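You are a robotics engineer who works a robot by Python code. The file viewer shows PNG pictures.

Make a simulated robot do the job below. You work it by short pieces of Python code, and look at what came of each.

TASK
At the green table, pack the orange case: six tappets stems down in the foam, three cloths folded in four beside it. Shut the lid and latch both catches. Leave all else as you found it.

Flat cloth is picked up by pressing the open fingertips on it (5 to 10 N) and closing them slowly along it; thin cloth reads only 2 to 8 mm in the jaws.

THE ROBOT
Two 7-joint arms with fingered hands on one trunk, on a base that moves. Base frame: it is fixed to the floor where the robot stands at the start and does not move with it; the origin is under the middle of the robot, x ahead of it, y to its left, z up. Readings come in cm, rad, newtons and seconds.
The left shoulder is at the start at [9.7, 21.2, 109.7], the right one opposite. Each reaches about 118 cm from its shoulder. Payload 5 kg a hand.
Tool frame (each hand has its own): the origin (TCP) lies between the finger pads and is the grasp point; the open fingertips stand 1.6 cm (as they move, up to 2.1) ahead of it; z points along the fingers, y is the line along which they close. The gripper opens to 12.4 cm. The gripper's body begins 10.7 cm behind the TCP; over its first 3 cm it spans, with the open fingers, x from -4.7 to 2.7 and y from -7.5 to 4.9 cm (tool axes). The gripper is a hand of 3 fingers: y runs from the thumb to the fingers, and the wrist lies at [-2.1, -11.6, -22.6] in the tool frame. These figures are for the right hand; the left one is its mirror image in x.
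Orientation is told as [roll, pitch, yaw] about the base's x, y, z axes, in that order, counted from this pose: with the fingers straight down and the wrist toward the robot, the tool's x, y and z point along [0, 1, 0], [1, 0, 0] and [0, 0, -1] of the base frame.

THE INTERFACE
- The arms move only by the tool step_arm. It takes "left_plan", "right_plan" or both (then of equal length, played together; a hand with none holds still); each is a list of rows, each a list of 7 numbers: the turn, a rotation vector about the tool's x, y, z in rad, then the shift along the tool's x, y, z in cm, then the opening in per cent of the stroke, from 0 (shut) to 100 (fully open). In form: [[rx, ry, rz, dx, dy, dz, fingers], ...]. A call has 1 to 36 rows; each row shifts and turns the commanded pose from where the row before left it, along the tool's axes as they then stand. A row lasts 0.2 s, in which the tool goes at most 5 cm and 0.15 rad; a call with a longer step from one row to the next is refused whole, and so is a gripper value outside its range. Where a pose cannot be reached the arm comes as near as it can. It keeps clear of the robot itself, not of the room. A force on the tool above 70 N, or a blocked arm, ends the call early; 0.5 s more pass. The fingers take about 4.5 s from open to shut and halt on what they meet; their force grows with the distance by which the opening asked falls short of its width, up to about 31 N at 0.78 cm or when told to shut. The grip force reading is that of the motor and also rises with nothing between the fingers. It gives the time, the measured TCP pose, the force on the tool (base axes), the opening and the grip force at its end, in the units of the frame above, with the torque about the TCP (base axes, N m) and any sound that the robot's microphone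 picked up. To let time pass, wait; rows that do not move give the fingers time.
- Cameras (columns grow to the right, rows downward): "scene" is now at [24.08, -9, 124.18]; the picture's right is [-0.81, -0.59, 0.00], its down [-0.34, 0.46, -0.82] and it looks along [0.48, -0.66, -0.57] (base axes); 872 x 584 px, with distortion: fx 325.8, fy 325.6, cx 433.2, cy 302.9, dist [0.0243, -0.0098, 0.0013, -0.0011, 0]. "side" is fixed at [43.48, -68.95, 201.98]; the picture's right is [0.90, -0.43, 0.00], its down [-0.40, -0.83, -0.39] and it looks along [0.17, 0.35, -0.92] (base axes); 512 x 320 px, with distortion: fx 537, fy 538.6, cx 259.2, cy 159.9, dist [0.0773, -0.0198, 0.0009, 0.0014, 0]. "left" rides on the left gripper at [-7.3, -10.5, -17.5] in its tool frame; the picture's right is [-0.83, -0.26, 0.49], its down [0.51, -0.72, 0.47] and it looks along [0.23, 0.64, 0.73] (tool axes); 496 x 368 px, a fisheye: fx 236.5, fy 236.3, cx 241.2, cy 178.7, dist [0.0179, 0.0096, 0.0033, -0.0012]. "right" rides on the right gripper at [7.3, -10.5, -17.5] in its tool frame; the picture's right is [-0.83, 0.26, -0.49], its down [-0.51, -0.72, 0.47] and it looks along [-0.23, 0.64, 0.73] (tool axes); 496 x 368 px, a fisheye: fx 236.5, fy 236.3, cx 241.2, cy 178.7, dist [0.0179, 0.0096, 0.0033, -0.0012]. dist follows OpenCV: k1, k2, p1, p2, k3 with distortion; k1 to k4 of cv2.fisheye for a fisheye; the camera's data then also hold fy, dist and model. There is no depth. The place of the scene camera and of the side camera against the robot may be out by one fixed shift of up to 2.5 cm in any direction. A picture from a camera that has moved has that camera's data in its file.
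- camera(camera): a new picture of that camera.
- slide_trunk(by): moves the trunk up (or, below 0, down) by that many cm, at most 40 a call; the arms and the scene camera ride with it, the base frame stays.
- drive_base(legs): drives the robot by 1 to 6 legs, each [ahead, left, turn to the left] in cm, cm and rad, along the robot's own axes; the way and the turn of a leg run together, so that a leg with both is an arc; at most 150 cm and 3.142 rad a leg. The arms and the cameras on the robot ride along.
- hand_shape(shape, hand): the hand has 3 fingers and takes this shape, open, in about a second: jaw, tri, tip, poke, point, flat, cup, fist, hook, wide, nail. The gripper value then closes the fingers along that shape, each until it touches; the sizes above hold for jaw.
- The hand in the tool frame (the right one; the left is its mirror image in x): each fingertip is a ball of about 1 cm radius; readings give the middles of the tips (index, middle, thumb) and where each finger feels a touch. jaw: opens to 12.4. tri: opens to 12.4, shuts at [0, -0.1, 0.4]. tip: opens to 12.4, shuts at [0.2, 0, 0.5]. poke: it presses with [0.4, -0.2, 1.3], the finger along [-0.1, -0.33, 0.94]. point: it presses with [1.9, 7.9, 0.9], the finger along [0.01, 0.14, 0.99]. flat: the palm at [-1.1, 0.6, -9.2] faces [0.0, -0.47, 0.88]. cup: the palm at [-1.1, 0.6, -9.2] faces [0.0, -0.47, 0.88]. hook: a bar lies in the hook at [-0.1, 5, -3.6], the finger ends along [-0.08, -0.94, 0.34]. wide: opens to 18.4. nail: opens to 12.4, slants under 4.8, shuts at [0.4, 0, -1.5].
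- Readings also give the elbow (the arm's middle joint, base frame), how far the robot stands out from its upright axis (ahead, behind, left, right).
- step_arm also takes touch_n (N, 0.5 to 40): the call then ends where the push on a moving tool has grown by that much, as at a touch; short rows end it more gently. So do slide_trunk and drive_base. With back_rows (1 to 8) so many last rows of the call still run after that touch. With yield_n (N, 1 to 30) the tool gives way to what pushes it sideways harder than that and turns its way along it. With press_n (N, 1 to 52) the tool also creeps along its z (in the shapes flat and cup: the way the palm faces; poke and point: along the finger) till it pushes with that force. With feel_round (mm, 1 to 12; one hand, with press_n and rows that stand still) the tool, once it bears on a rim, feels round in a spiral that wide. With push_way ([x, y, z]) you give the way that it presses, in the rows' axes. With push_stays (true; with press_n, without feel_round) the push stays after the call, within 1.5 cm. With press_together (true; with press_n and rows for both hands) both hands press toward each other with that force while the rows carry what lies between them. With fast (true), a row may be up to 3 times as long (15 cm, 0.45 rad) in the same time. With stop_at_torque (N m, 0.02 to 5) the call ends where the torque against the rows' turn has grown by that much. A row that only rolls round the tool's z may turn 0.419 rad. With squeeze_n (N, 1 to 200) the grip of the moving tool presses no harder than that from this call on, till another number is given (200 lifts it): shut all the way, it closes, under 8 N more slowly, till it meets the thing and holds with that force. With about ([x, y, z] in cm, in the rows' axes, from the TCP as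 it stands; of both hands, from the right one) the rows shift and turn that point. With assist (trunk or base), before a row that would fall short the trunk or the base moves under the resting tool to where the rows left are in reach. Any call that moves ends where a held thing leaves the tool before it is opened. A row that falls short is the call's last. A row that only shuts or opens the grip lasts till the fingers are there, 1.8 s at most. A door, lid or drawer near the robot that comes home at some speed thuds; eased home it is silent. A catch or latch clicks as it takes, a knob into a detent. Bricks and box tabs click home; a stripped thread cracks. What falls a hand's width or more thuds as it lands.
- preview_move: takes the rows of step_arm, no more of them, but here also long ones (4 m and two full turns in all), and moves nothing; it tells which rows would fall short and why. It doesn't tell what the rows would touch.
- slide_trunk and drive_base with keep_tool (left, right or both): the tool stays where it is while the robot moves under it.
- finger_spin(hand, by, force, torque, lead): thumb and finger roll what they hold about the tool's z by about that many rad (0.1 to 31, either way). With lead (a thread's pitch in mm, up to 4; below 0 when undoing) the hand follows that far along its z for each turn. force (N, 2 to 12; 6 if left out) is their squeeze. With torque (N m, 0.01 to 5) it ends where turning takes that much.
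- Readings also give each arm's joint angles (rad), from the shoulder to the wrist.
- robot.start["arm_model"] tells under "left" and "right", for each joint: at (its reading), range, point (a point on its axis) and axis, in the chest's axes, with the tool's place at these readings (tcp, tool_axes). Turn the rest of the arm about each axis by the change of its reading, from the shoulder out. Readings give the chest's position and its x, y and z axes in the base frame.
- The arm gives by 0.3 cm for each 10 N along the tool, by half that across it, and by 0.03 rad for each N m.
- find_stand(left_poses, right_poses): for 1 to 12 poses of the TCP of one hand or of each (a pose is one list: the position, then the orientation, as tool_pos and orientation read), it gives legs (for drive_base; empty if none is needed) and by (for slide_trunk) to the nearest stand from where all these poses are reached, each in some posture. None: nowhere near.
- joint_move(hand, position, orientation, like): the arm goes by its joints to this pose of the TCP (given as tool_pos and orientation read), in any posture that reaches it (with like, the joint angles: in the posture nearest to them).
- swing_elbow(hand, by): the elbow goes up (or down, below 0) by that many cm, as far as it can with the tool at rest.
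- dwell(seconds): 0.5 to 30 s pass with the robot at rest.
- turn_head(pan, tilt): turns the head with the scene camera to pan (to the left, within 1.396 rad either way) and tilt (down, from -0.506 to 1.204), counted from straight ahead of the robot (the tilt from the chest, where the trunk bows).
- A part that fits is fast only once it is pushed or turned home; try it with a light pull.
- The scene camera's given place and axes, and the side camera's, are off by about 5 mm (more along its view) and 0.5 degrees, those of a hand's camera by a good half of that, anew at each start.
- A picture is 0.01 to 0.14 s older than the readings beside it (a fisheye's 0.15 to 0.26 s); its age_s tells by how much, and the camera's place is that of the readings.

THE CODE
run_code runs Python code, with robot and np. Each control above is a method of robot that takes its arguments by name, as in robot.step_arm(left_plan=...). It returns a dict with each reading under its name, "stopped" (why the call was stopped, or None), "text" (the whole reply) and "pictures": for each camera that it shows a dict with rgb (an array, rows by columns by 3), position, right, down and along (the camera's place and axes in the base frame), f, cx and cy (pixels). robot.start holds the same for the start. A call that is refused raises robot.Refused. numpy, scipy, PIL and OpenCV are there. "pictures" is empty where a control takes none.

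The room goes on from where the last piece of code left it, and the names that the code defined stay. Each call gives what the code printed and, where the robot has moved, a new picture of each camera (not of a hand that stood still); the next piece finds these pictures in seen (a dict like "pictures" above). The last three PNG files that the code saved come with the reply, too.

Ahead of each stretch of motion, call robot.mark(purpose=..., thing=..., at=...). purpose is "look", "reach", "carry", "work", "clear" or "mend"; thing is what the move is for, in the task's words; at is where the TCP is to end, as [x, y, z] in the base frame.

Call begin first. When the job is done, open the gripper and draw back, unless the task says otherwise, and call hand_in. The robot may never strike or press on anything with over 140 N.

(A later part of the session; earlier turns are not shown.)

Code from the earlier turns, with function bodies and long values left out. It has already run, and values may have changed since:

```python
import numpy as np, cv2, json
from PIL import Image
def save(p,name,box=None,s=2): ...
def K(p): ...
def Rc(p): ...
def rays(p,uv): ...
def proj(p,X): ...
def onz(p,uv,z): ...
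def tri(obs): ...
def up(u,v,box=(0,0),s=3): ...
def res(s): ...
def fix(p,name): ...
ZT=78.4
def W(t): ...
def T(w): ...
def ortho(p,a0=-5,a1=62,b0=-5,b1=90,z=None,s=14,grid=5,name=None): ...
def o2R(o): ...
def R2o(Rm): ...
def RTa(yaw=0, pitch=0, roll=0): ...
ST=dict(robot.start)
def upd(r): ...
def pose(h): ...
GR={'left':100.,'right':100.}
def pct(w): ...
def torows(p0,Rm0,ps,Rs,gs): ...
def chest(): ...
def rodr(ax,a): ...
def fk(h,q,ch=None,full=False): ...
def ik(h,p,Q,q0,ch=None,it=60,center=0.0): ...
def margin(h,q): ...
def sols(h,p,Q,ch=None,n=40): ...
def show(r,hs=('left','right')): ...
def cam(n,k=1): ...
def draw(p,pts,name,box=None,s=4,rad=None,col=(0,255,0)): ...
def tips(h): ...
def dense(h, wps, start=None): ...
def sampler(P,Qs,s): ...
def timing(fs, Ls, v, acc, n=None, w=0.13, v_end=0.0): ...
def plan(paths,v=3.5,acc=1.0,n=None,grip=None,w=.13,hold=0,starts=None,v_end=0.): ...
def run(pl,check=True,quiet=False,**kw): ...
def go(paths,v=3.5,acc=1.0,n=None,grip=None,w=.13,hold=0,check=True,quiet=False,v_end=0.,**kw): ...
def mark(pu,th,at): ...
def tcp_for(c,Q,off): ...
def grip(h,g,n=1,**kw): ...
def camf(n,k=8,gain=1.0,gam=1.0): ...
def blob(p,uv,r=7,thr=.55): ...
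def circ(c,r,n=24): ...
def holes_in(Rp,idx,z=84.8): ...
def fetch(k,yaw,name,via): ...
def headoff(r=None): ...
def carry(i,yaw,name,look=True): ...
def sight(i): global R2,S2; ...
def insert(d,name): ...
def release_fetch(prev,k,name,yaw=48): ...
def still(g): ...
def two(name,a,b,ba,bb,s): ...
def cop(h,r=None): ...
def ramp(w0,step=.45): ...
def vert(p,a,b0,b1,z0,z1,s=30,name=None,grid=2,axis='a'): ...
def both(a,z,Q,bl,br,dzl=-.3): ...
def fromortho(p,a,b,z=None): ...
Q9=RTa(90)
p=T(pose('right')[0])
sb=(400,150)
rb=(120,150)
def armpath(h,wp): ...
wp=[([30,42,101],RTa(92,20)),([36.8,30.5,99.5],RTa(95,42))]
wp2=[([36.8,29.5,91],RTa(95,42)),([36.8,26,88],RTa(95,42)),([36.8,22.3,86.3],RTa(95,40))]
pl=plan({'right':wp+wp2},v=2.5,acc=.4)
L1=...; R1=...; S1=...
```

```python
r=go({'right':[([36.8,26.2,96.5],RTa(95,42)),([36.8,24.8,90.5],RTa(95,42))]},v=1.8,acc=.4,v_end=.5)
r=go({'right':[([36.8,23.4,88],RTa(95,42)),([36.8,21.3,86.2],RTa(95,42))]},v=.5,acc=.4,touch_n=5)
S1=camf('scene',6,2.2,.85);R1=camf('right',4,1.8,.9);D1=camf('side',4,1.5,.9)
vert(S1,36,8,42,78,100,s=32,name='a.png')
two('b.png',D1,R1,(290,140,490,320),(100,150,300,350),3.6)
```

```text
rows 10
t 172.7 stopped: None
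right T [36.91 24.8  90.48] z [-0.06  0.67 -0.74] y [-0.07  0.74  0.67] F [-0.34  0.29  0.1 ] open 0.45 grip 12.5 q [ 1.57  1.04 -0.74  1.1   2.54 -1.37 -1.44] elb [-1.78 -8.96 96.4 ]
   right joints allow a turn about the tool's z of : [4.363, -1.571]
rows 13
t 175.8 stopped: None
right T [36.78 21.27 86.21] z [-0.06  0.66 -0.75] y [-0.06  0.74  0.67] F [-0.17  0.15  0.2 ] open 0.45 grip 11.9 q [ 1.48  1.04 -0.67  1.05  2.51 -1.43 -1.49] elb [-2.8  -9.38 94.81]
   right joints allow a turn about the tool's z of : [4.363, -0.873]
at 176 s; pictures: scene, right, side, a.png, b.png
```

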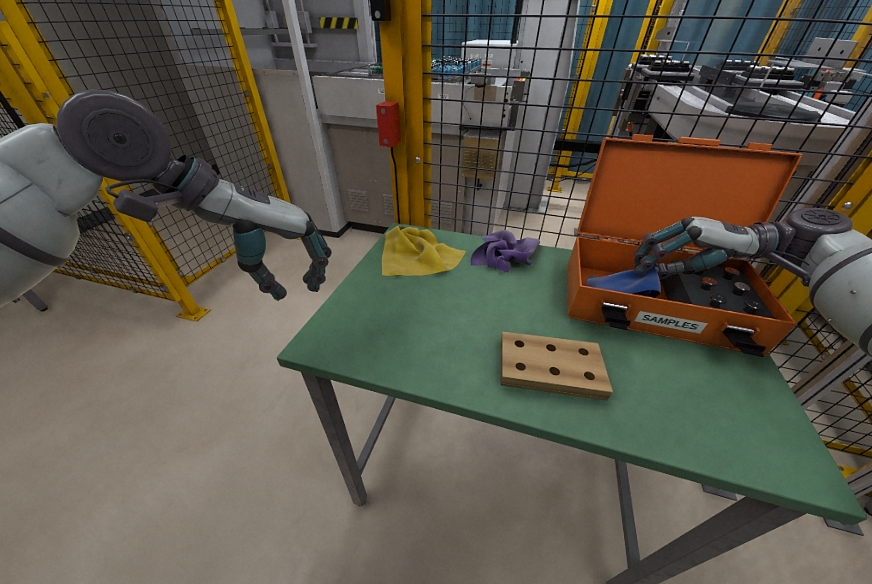

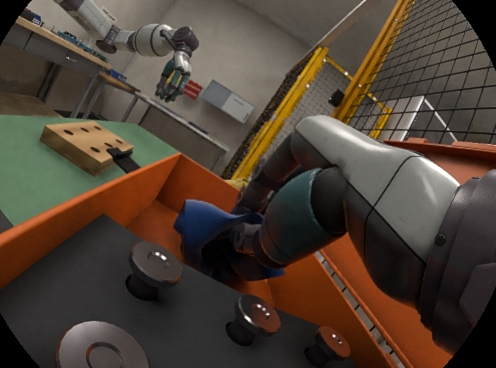

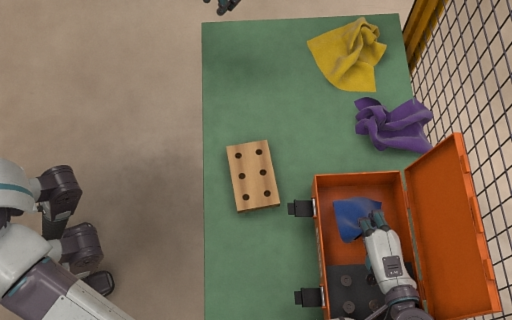

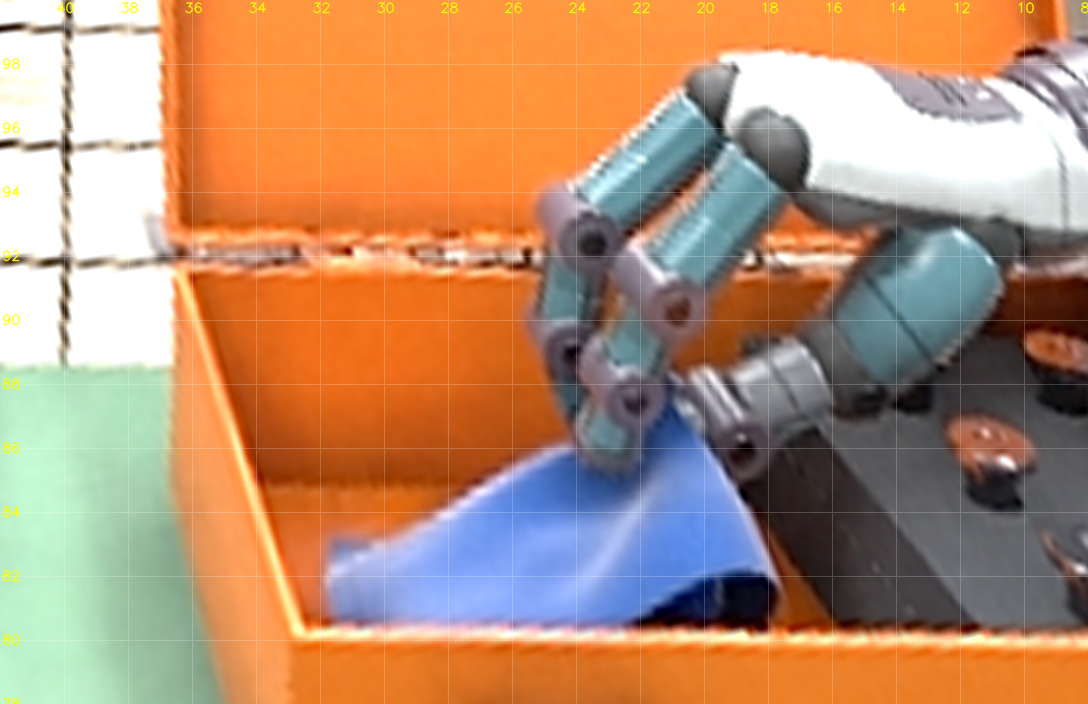

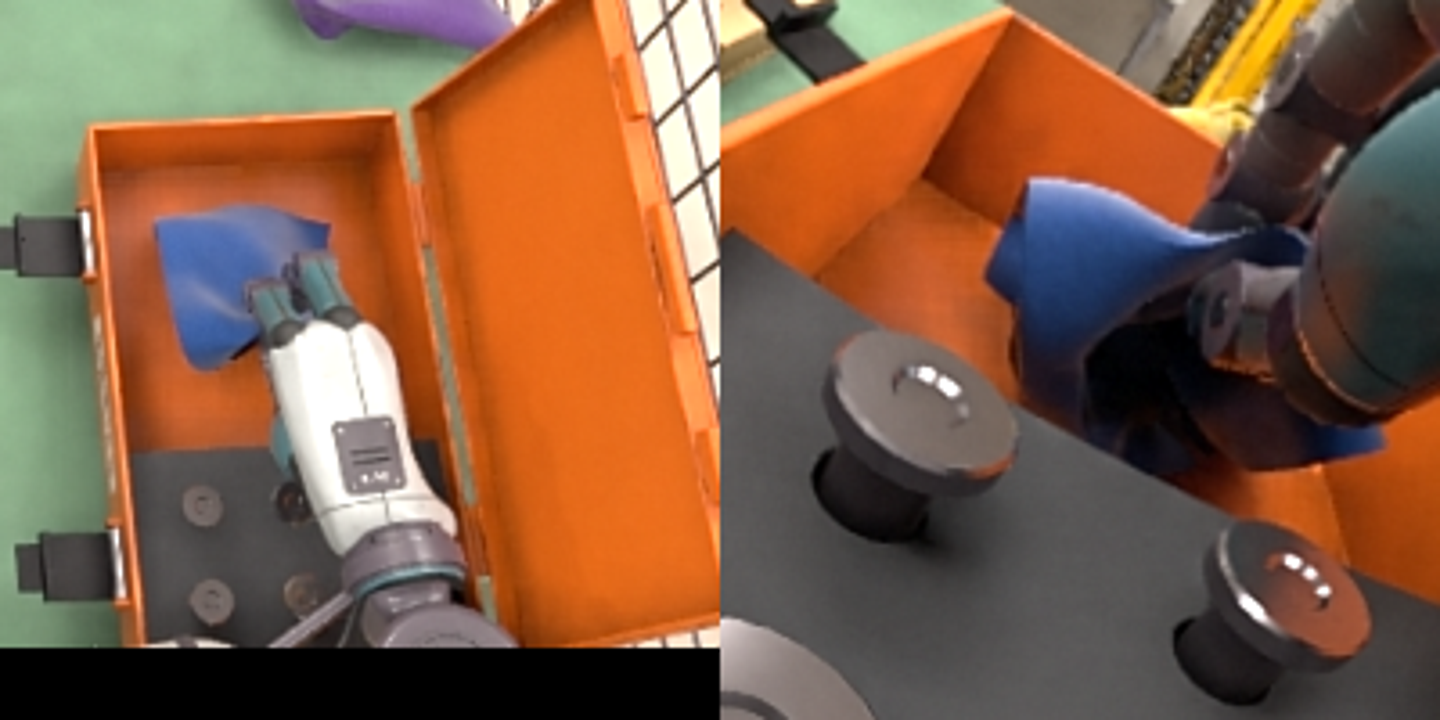

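```python
r=go({'right':[([36.8,19.9,84.4],RTa(95,33))]},v=.5,acc=.4,touch_n=4)
p=T(pose('right')[0])
mark('clear','blue cloth',[30,24,98])
r=grip('right',pct(2.4),1)
r=go({'right':[(p+[0,-.6,2.2],RTa(95,26)),(p+[-.5,0,7],RTa(88,12)),([28,28,98],RTa(65,0))]},v=2.5,acc=.4,grip={'right':pct(2.8)})
S1=camf('scene',6,2.2,.85);R1=camf('right',4,1.6,.9);D1=camf('side',6,1.6,.9)
ortho(D1,22,50,10,38,z=80,s=32,grid=2,name='a.png')
two('b.png',S1,R1,(560,220,720,330),(160,100,360,300),4)
```

```text
rows 6
t 177.7 stopped: None
right T [36.76 19.92 84.34] z [-0.05  0.54 -0.84] y [-0.08  0.83  0.55] F [-0.33 -0.25  0.3 ] open 0.45 grip 11.7 q [ 1.52  1.06 -0.72  1.07  2.39 -1.43 -1.46] elb [-2.73 -9.83 95.91]
   right joints allow a turn about the tool's z of : [4.363, -1.571]
t 178.7 stopped: None
right T [36.76 19.91 84.36] z [-0.05  0.54 -0.84] y [-0.08  0.83  0.55] F [-0.13  0.05  0.3 ] open 2.38 grip 0.1 q [ 1.52  1.06 -0.72  1.07  2.39 -1.43 -1.46] elb [-2.71 -9.91 95.9 ]
   left_mean force : [-0.2, -0.35, -0.39]
   right_mean force : [-0.09, 0.11, 0.3]
   right joints allow a turn about the tool's z of : [4.363, -1.571]
rows 15
t 182.1 stopped: None
right T [28.08 28.02 98.06] z [ 0.  0. -1.] y [0.42 0.91 0.  ] F [ 0.   0.  -0.1] open 2.77 grip 0.0 q [ 1.88  1.21 -0.94  1.75  1.67 -1.29 -0.24] elb [ -3.55 -13.61 105.7 ]
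   right joints allow a turn about the tool's z of : [3.316, -2.618]
at 182 s; pictures: scene, right, side, a.png, b.png
```

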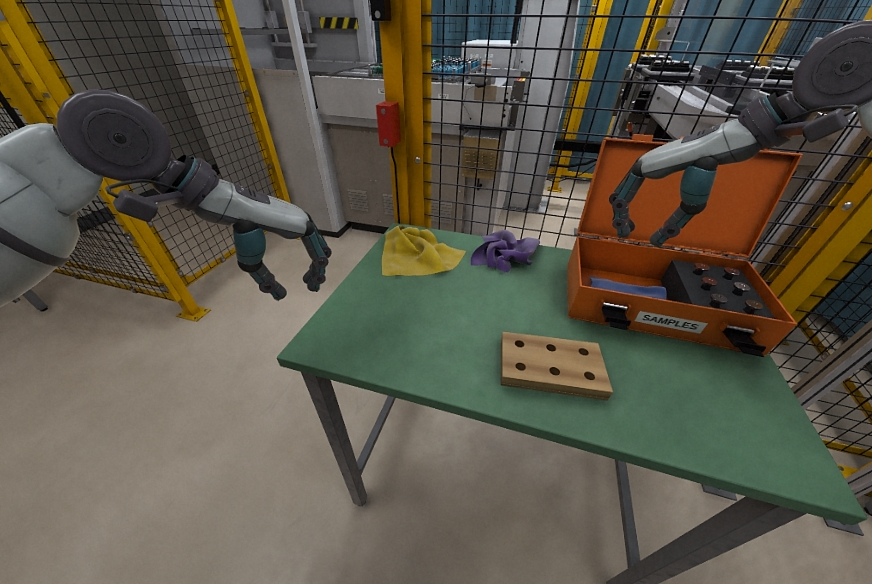

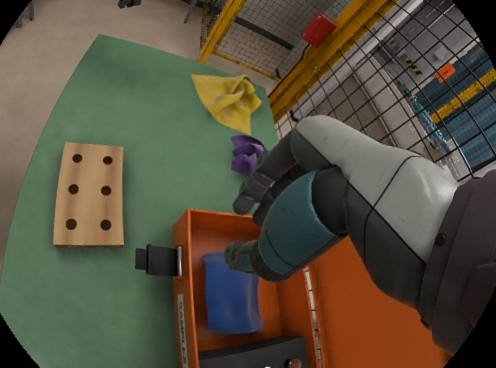

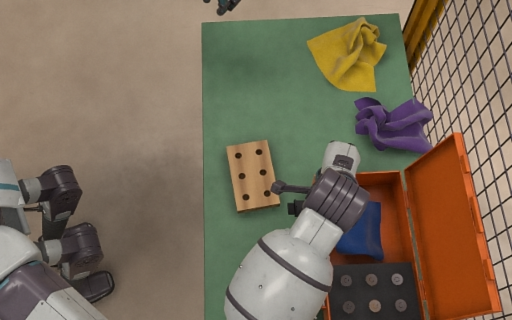

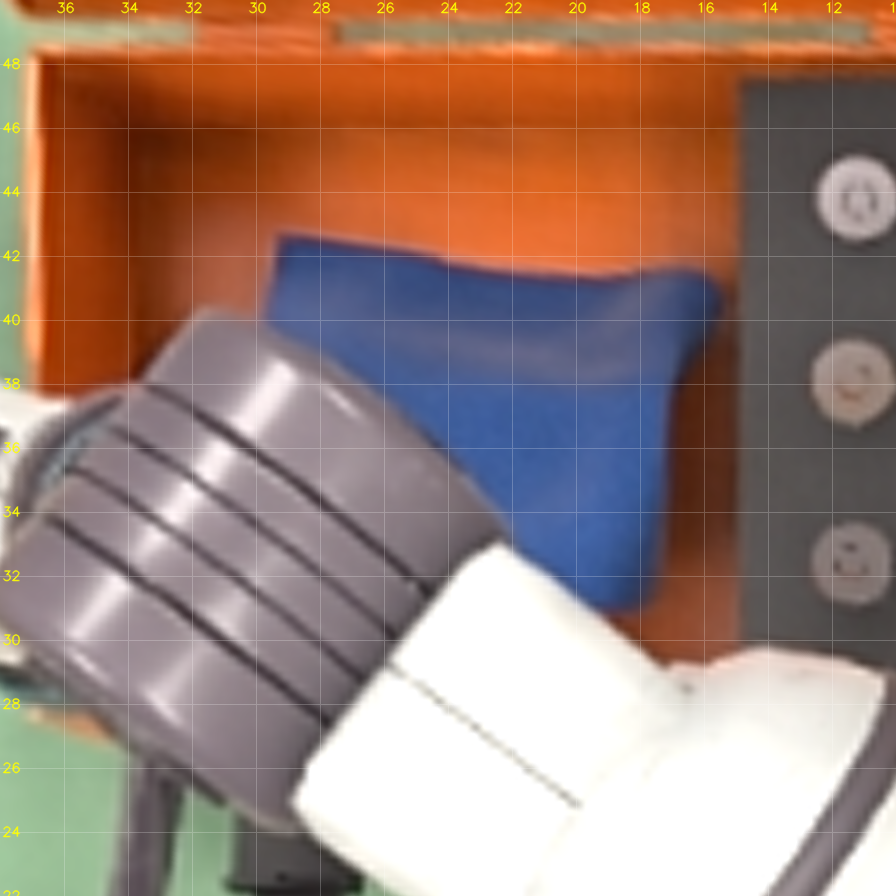

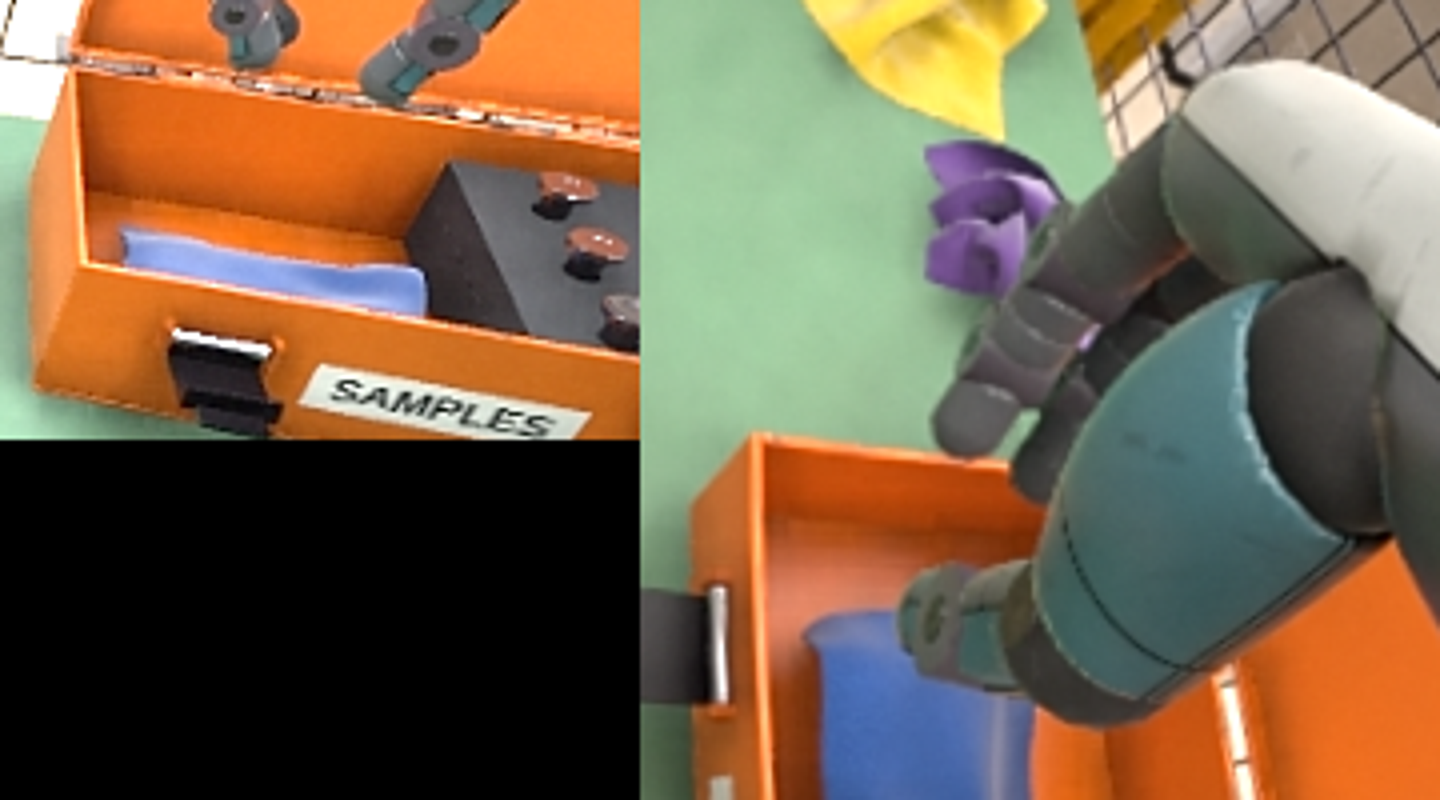

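```python
ortho(D1,24,56,54,88,s=36,grid=2,name='a.png')
ortho(R1,24,56,54,88,s=30,grid=2,name='b.png')
def dirs(yaw): 
    y=np.radians(yaw);return np.array([np.cos(y),np.sin(y),0]),np.array([-np.sin(y),np.cos(y),0])
C1=np.array([29.2,77.0,0]);C2=np.array([46.0,60.2,0])
fL,lL=dirs(21);fR,lR=dirs(84)
gL=C1+fL*(1.3+3.4)-lL*3.4+[0,0,81.5];gR=C2+fR*(1.3+3.4)+lR*3.3+[0,0,81.5];print(gL,gR)
wL=[([20,77,90],RTa(-5)),(gL+[-1,0,3],RTa(19)),(gL,RTa(21,.5))];wR=[([32,46,94],RTa(75)),(gR+[-.7,-1.5,4],RTa(84)),(gR,RTa(84,.5))]
armpath('left',wL);armpath('right',wR)
pl=plan({'left':wL,'right':wR},v=3,acc=.45,grip={'left':pct(4.8),'right':pct(4.8)});print(len(pl['left_plan']),robot.preview_move(**pl)['text'])
```

```text
[34.81 75.51 81.5 ] [43.21 65.22 81.5 ]
[20 77 90] [ 1.96  0.69 -1.18  1.67  1.14 -1.24  0.46] 0.001 elb [-30.16  98.83 102.13] wrist [  8.63  80.13 112.57]
[33.81 75.51 84.5 ] [ 1.98  0.39 -1.27  1.27  0.86 -1.26  0.81] 0.0 elb [-18.96  89.23 101.28] wrist [ 22.16  73.76 107.05]
[34.81 75.51 81.5 ] [ 1.96  0.36 -1.28  1.23  0.82 -1.23  0.85] 0.0 elb [-18.47  88.26  99.97] wrist [ 23.05  73.28 103.95]
[32 46 94] [ 1.92  0.84 -1.01  1.53  1.56 -1.3  -0.3 ] 0.0 elb [  5.47   0.98 102.41] wrist [ 31.06  34.26 116.55]
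[42.51 63.72 85.5 ] [ 2.    0.34 -1.06  0.76  1.56 -1.25 -0.77] 0.0 elb [  8.78  24.91 102.56] wrist [ 43.42  51.97 108.05]
[43.21 65.22 81.5 ] [ 1.98  0.28 -1.06  0.66  1.56 -1.2  -0.84] 0.0 elb [  8.2   27.44 101.35] wrist [ 44.09  53.28 103.95]
22 every row is in reach
left fingertips at the last pose, as now bent (base frame): [[101.3, 1.9, 81.0], [101.3, 4.2, 81.1], [96.3, 2.8, 81.2]]
right fingertips at the last pose, as now bent (base frame): [[103.0, -7.5, 80.9], [105.2, -8.8, 80.9], [101.4, -12.2, 81.0]]
at 182 s; pictures: scene, side, a.png, b.png
```

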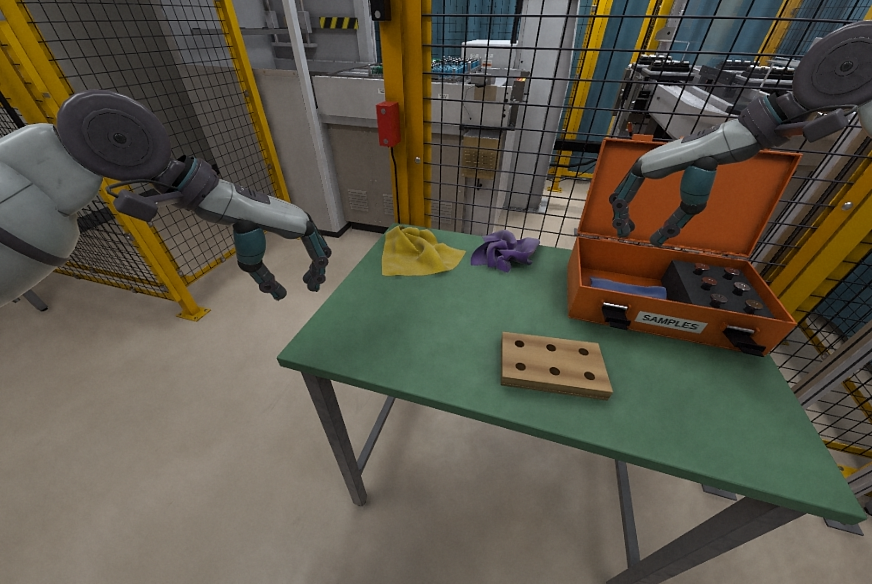

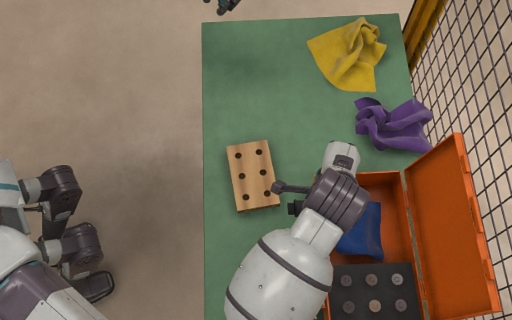

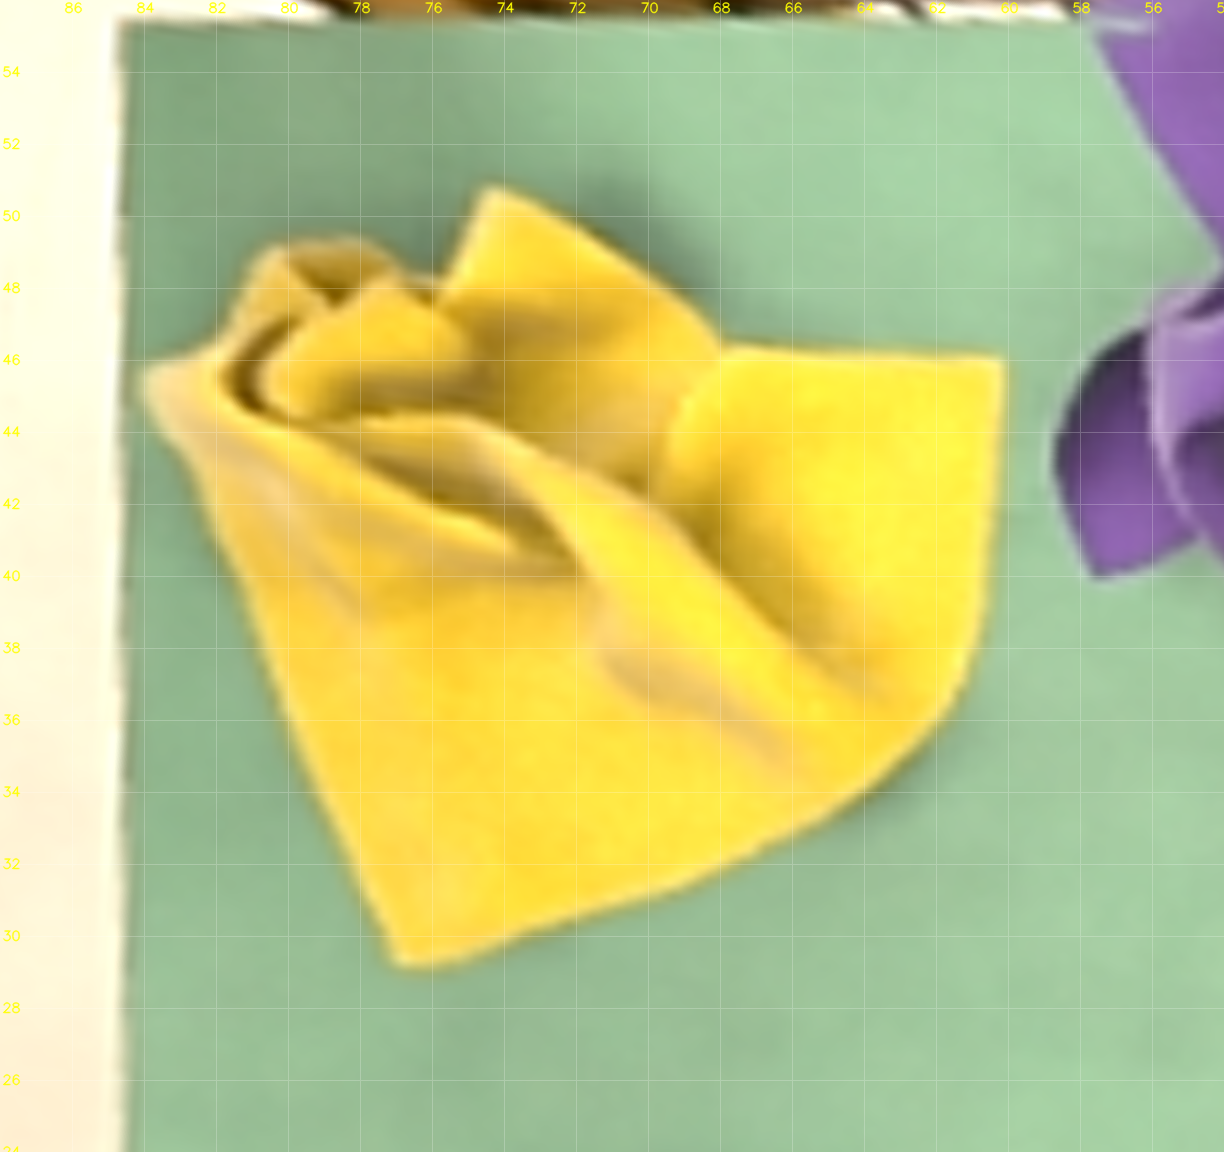

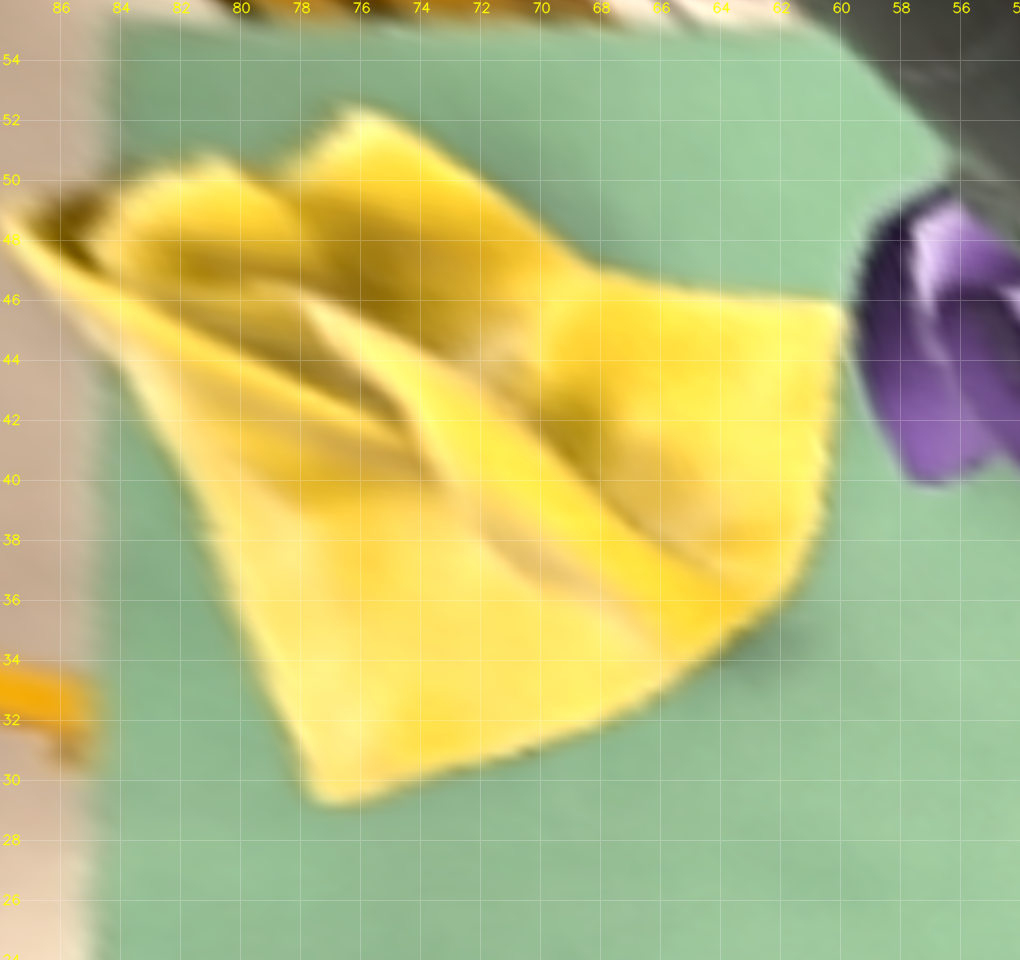

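```python
mark('reach','yellow cloth',gR-[0,0,1.7])
r=run(pl)
L1=camf('left',4,1.1,1);R1=camf('right',4,1.1,1);D1=camf('side',6,1.3,.9)
def foot(h):
    t=T(tips(h));t[:,2]=ZT;return W(t)
a=draw(L1,foot('left'),'a.png',(170,130,340,330),s=4);b=draw(R1,foot('right'),'a.png',(140,130,310,330),s=4)
Image.fromarray(np.hstack([a,b])).save('a.png')
ortho(D1,22,50,10,38,z=80,s=32,grid=2,name='b.png')
```

```text
rows 22
t 187.0 stopped: None
left T [34.8  75.5  81.47] z [ 0.01  0.01 -1.  ] y [0.93 0.36 0.01] F [ 0.13 -0.05 -0.4 ] open 4.73 grip 0.0 q [ 1.94  0.36 -1.26  1.24  0.79 -1.24  0.84] elb [-18.48  88.18  99.31]
right T [43.18 65.12 81.36] z [ 0.  0. -1.] y [0.11 0.99 0.  ] F [-0.26  0.11 -0.1 ] open 4.63 grip 0.0 q [ 1.98  0.28 -1.09  0.66  1.58 -1.2  -0.83] elb [  8.22  27.38 101.6 ]
   left joints allow a turn about the tool's z of : [1.571, -1.571]
   right joints allow a turn about the tool's z of : [1.396, -0.175]
at 187 s; pictures: scene, right, left, side, a.png, b.png
```

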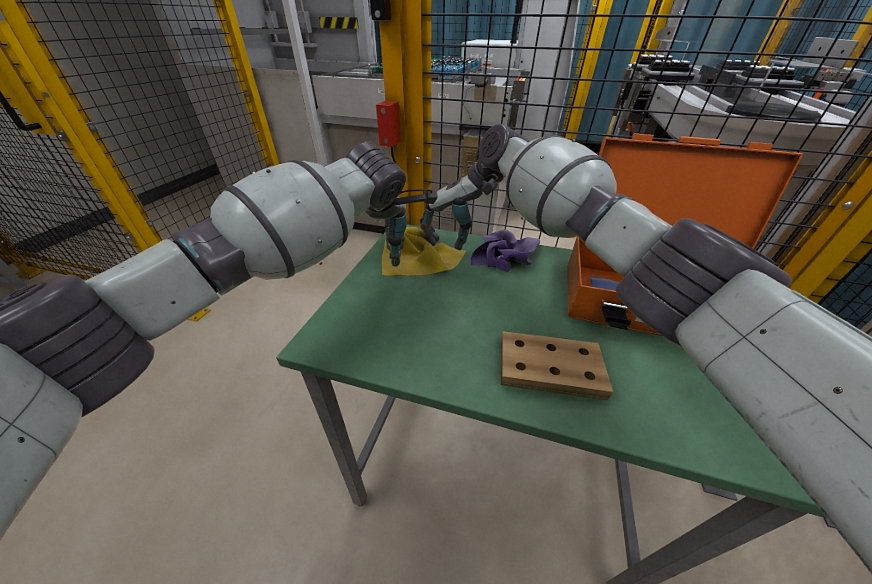

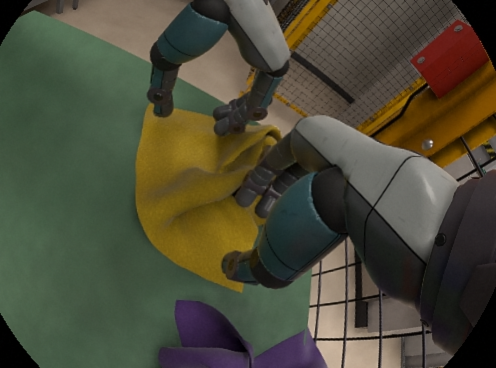

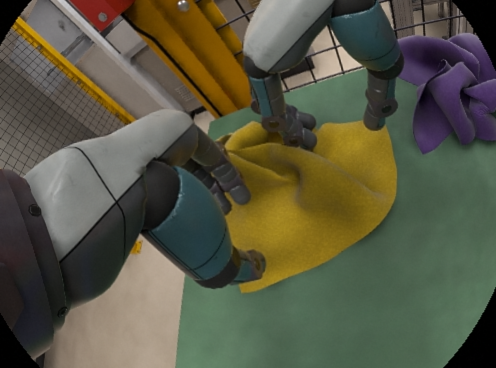

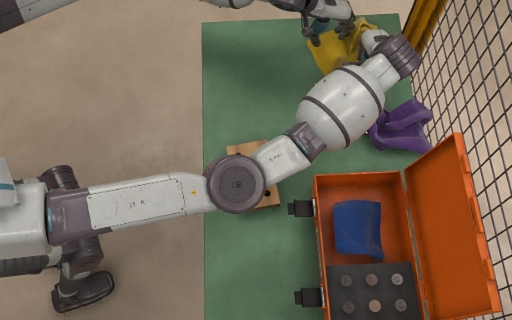

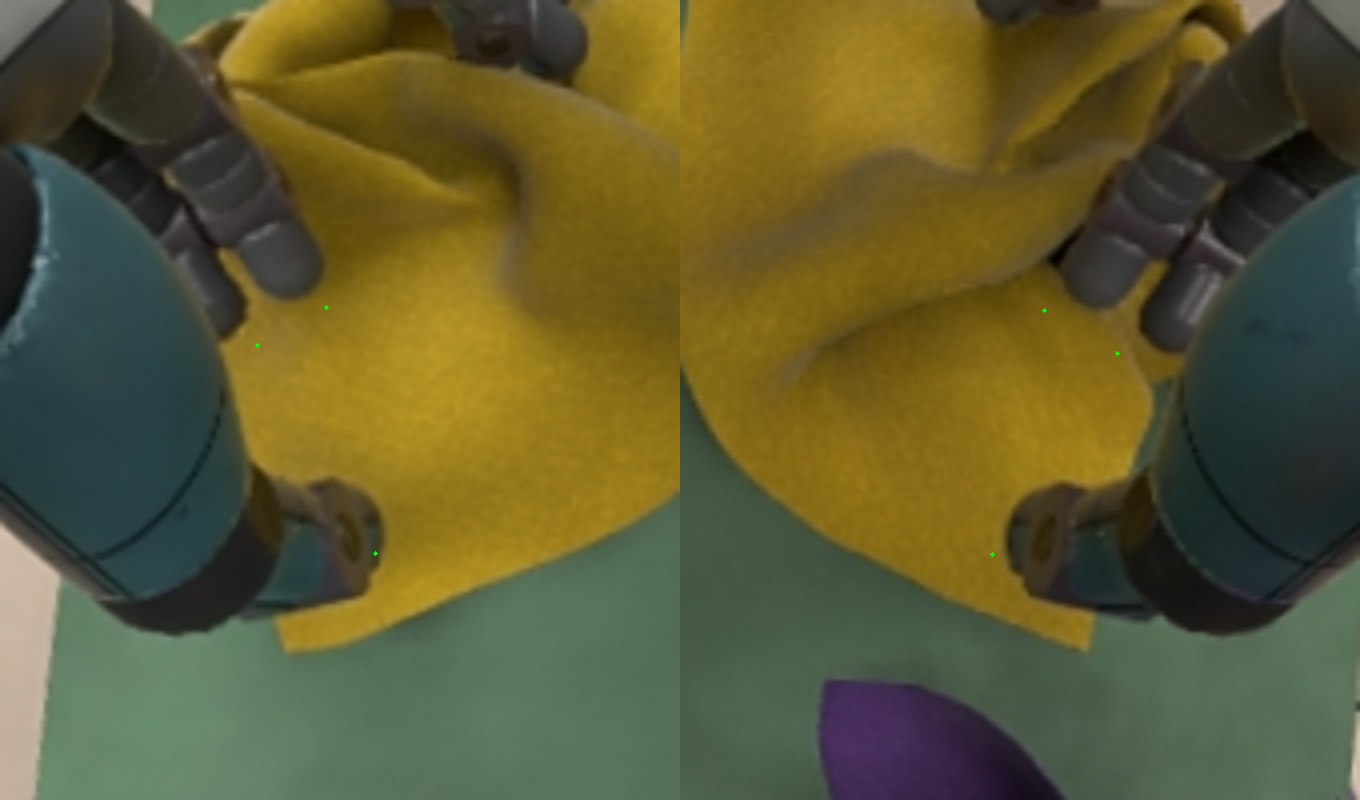

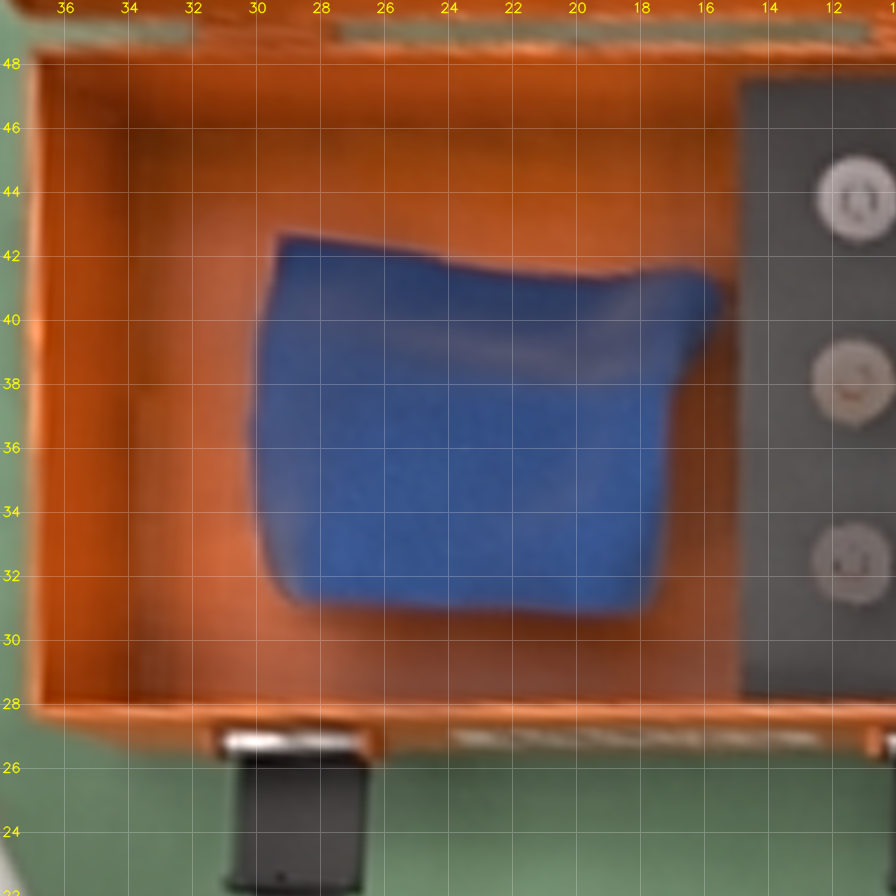

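```python
g=pct(4.8)
rows=[[0,0,0,0,0,.7,g],[0,0,0,0,0,.5,g],[0,0,0,0,0,.3,g]]+[still(g)]*3
r=show(robot.step_arm(left_plan=rows,right_plan=rows,press_n=9));print(cop('left'),cop('right'))
mark('work','yellow cloth',gR-[0,0,1.7])
rows=[still(pct(w)) for w in ramp(4.7)]
r=show(robot.step_arm(left_plan=rows,right_plan=rows,press_n=9,squeeze_n=12));GR['left']=GR['right']=0
print(cop('left'),cop('right'));print(ST['left_fingertips'],ST['right_fingertips'])
L1=camf('left',4,1.2,1);R1=camf('right',4,1.2,1)
two('a.png',L1,R1,(190,70,440,330),(90,70,320,330),3.2)
```

```text
t 188.7 stopped: None
left T [34.76 75.51 79.53] z [ 0.01  0.01 -1.  ] y [0.94 0.35 0.01] F [ 0.26  1.19 10.2 ] open 4.75 grip 0.1 q [ 1.92  0.35 -1.26  1.22  0.78 -1.22  0.83] elb [-18.58  87.81  98.19]
right T [43.12 65.2  79.65] z [ 0.    0.01 -1.  ] y [0.11 0.99 0.01] F [ 0.81 -0.64  8.8 ] open 4.81 grip 0.0 q [ 1.96  0.28 -1.07  0.65  1.57 -1.18 -0.85] elb [  8.01  27.63 100.51]
   left_mean force : [0.18, 0.73, 10.24]
   left_touch : [None, None, [-0.4, -3.91, 1.54]]
   right_mean force : [0.32, -0.52, 9.48]
   right_touch : [None, None, [0.48, -3.99, 1.59]]
   left joints allow a turn about the tool's z of : [1.571, -1.571]
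   right joints allow a turn about the tool's z of : [1.396, -0.175]
(array([ 0.01, -3.75]), array([  1.05,   0.76, -10.19])) (array([ 0.19, -0.08]), array([-0.89, -0.43, -8.81]))
t 191.9 stopped: None
left T [34.83 75.52 79.31] z [ 0.02  0.01 -1.  ] y [0.93 0.36 0.02] F [1.31 0.76 8.8 ] open 1.18 grip 11.8 q [ 1.91  0.36 -1.26  1.23  0.77 -1.21  0.84] elb [-18.68  87.85  98.  ]
right T [43.11 65.29 79.51] z [ 0.    0.02 -1.  ] y [0.11 0.99 0.02] F [0.31 1.86 9.2 ] open 1.13 grip 12.3 q [ 1.96  0.28 -1.07  0.65  1.57 -1.18 -0.86] elb [  8.01  27.59 100.4 ]
   left_mean force : [0.24, -0.14, 8.06]
   left_touch : [[-1.42, 1.25, 1.5], None, [-0.56, -0.86, 1.41]]
   right_mean force : [0.54, 1.52, 8.46]
   left joints allow a turn about the tool's z of : [1.571, -1.571]
   right joints allow a turn about the tool's z of : [1.396, -0.175]
(array([-0.  ,  0.74]), array([ 0.26,  1.7 , -8.76])) (array([0.12, 1.23]), array([-0.11,  2.03, -9.17]))
[[-0.84, 1.1, 0.31], [1.49, 1.28, 0.33], [-0.16, -0.57, 0.14]] [[0.85, 1.1, 0.29], [-1.47, 1.2, 0.31], [0.01, -0.87, 0.08]]
at 192 s; pictures: scene, right, left, side, a.png
```

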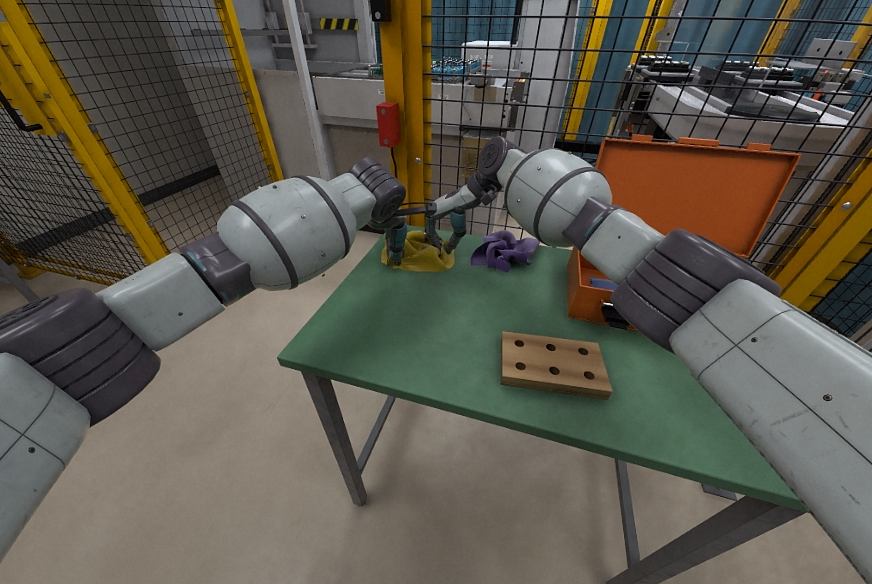

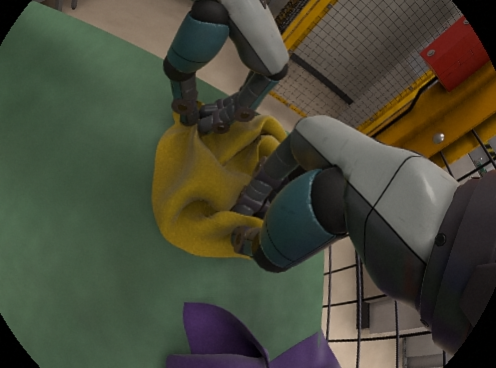

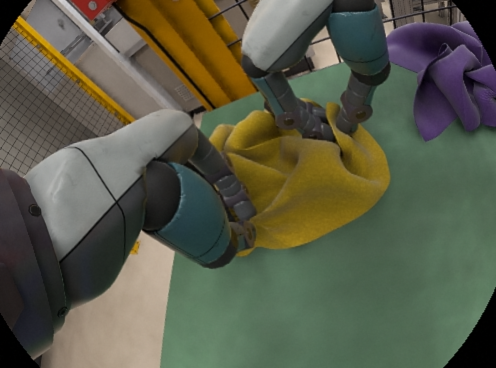

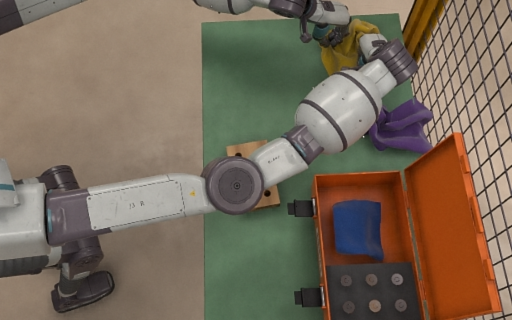

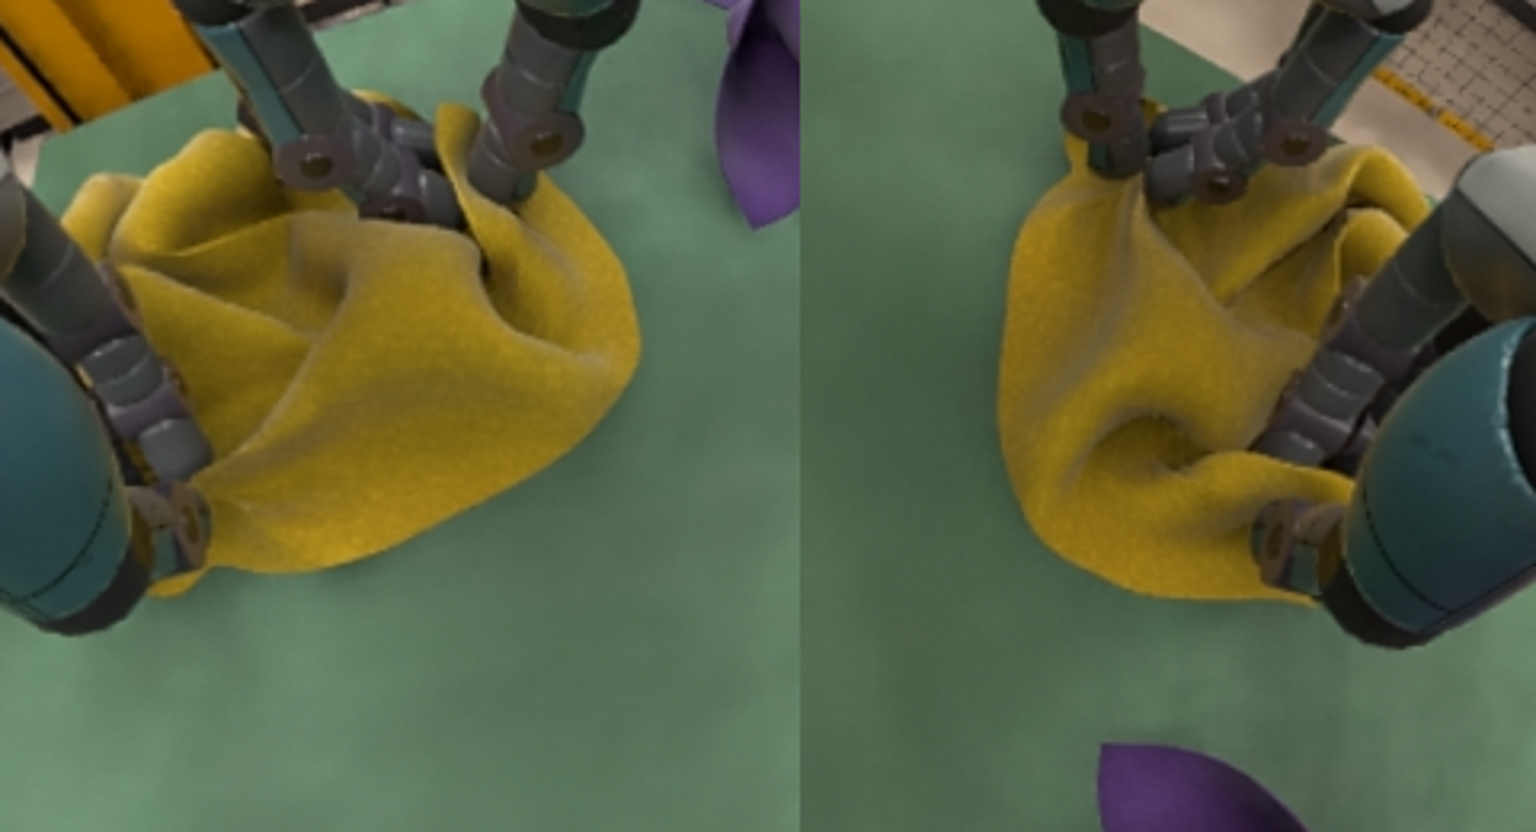

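```python
pL=T(pose('left')[0]);pR=T(pose('right')[0])
wL=[(pL+[0,0,4],RTa(20)),([32,75.5,92],RTa(10)),([29.5,75.3,99],RTa(-2)),([28,75,105],RTa(-8))]
wR=[(pR+[-.3,-.2,4.2],RTa(82)),([38,61.5,92.2],RTa(56)),([32,57,99.2],RTa(27)),([28,55,105.2],RTa(10))]
mark('work','yellow cloth',wR[-1][0])
r=go({'left':wL,'right':wR},v=1.8,acc=.3)
print(ST['left_fingertips'],ST['right_fingertips'])
S1=camf('scene',6,1.3,.9);L1=camf('left',4,1.2,1);R1=camf('right',4,1.2,1)
vert(S1,28,44,86,76,110,s=28,name='a.png')
two('b.png',L1,R1,(150,30,496,360),(0,30,346,360),2.2)
```

```text
rows 24
t 197.3 stopped: None
left T [ 28.36  75.13 104.43] z [-0.01 -0.   -1.  ] y [ 0.99 -0.14 -0.01] F [ 0.02 -0.32 -0.4 ] open 0.74 grip 12.0 q [ 2.14  0.46 -1.08  1.33  1.23 -1.4   0.26] elb [-20.71  92.21 108.91]
right T [ 28.18  55.06 104.59] z [-0.   -0.01 -1.  ] y [ 0.98  0.18 -0.  ] F [-0.75  0.23 -0.2 ] open 0.49 grip 12.0 q [ 2.19  0.64 -1.19  1.69  1.   -1.71  1.11] elb [  8.87  10.73 110.99]
   left joints allow a turn about the tool's z of : [1.396, -1.745]
   right joints allow a turn about the tool's z of : [2.269, -2.793]
[[-0.84, 1.22, 0.39], [1.51, 1.13, 0.47], [0.04, -0.65, 0.13]] [[0.78, 0.97, 0.39], [-1.59, 0.8, 0.33], [-0.01, -0.76, 0.25]]
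at 198 s; pictures: scene, right, left, side, a.png, b.png
```

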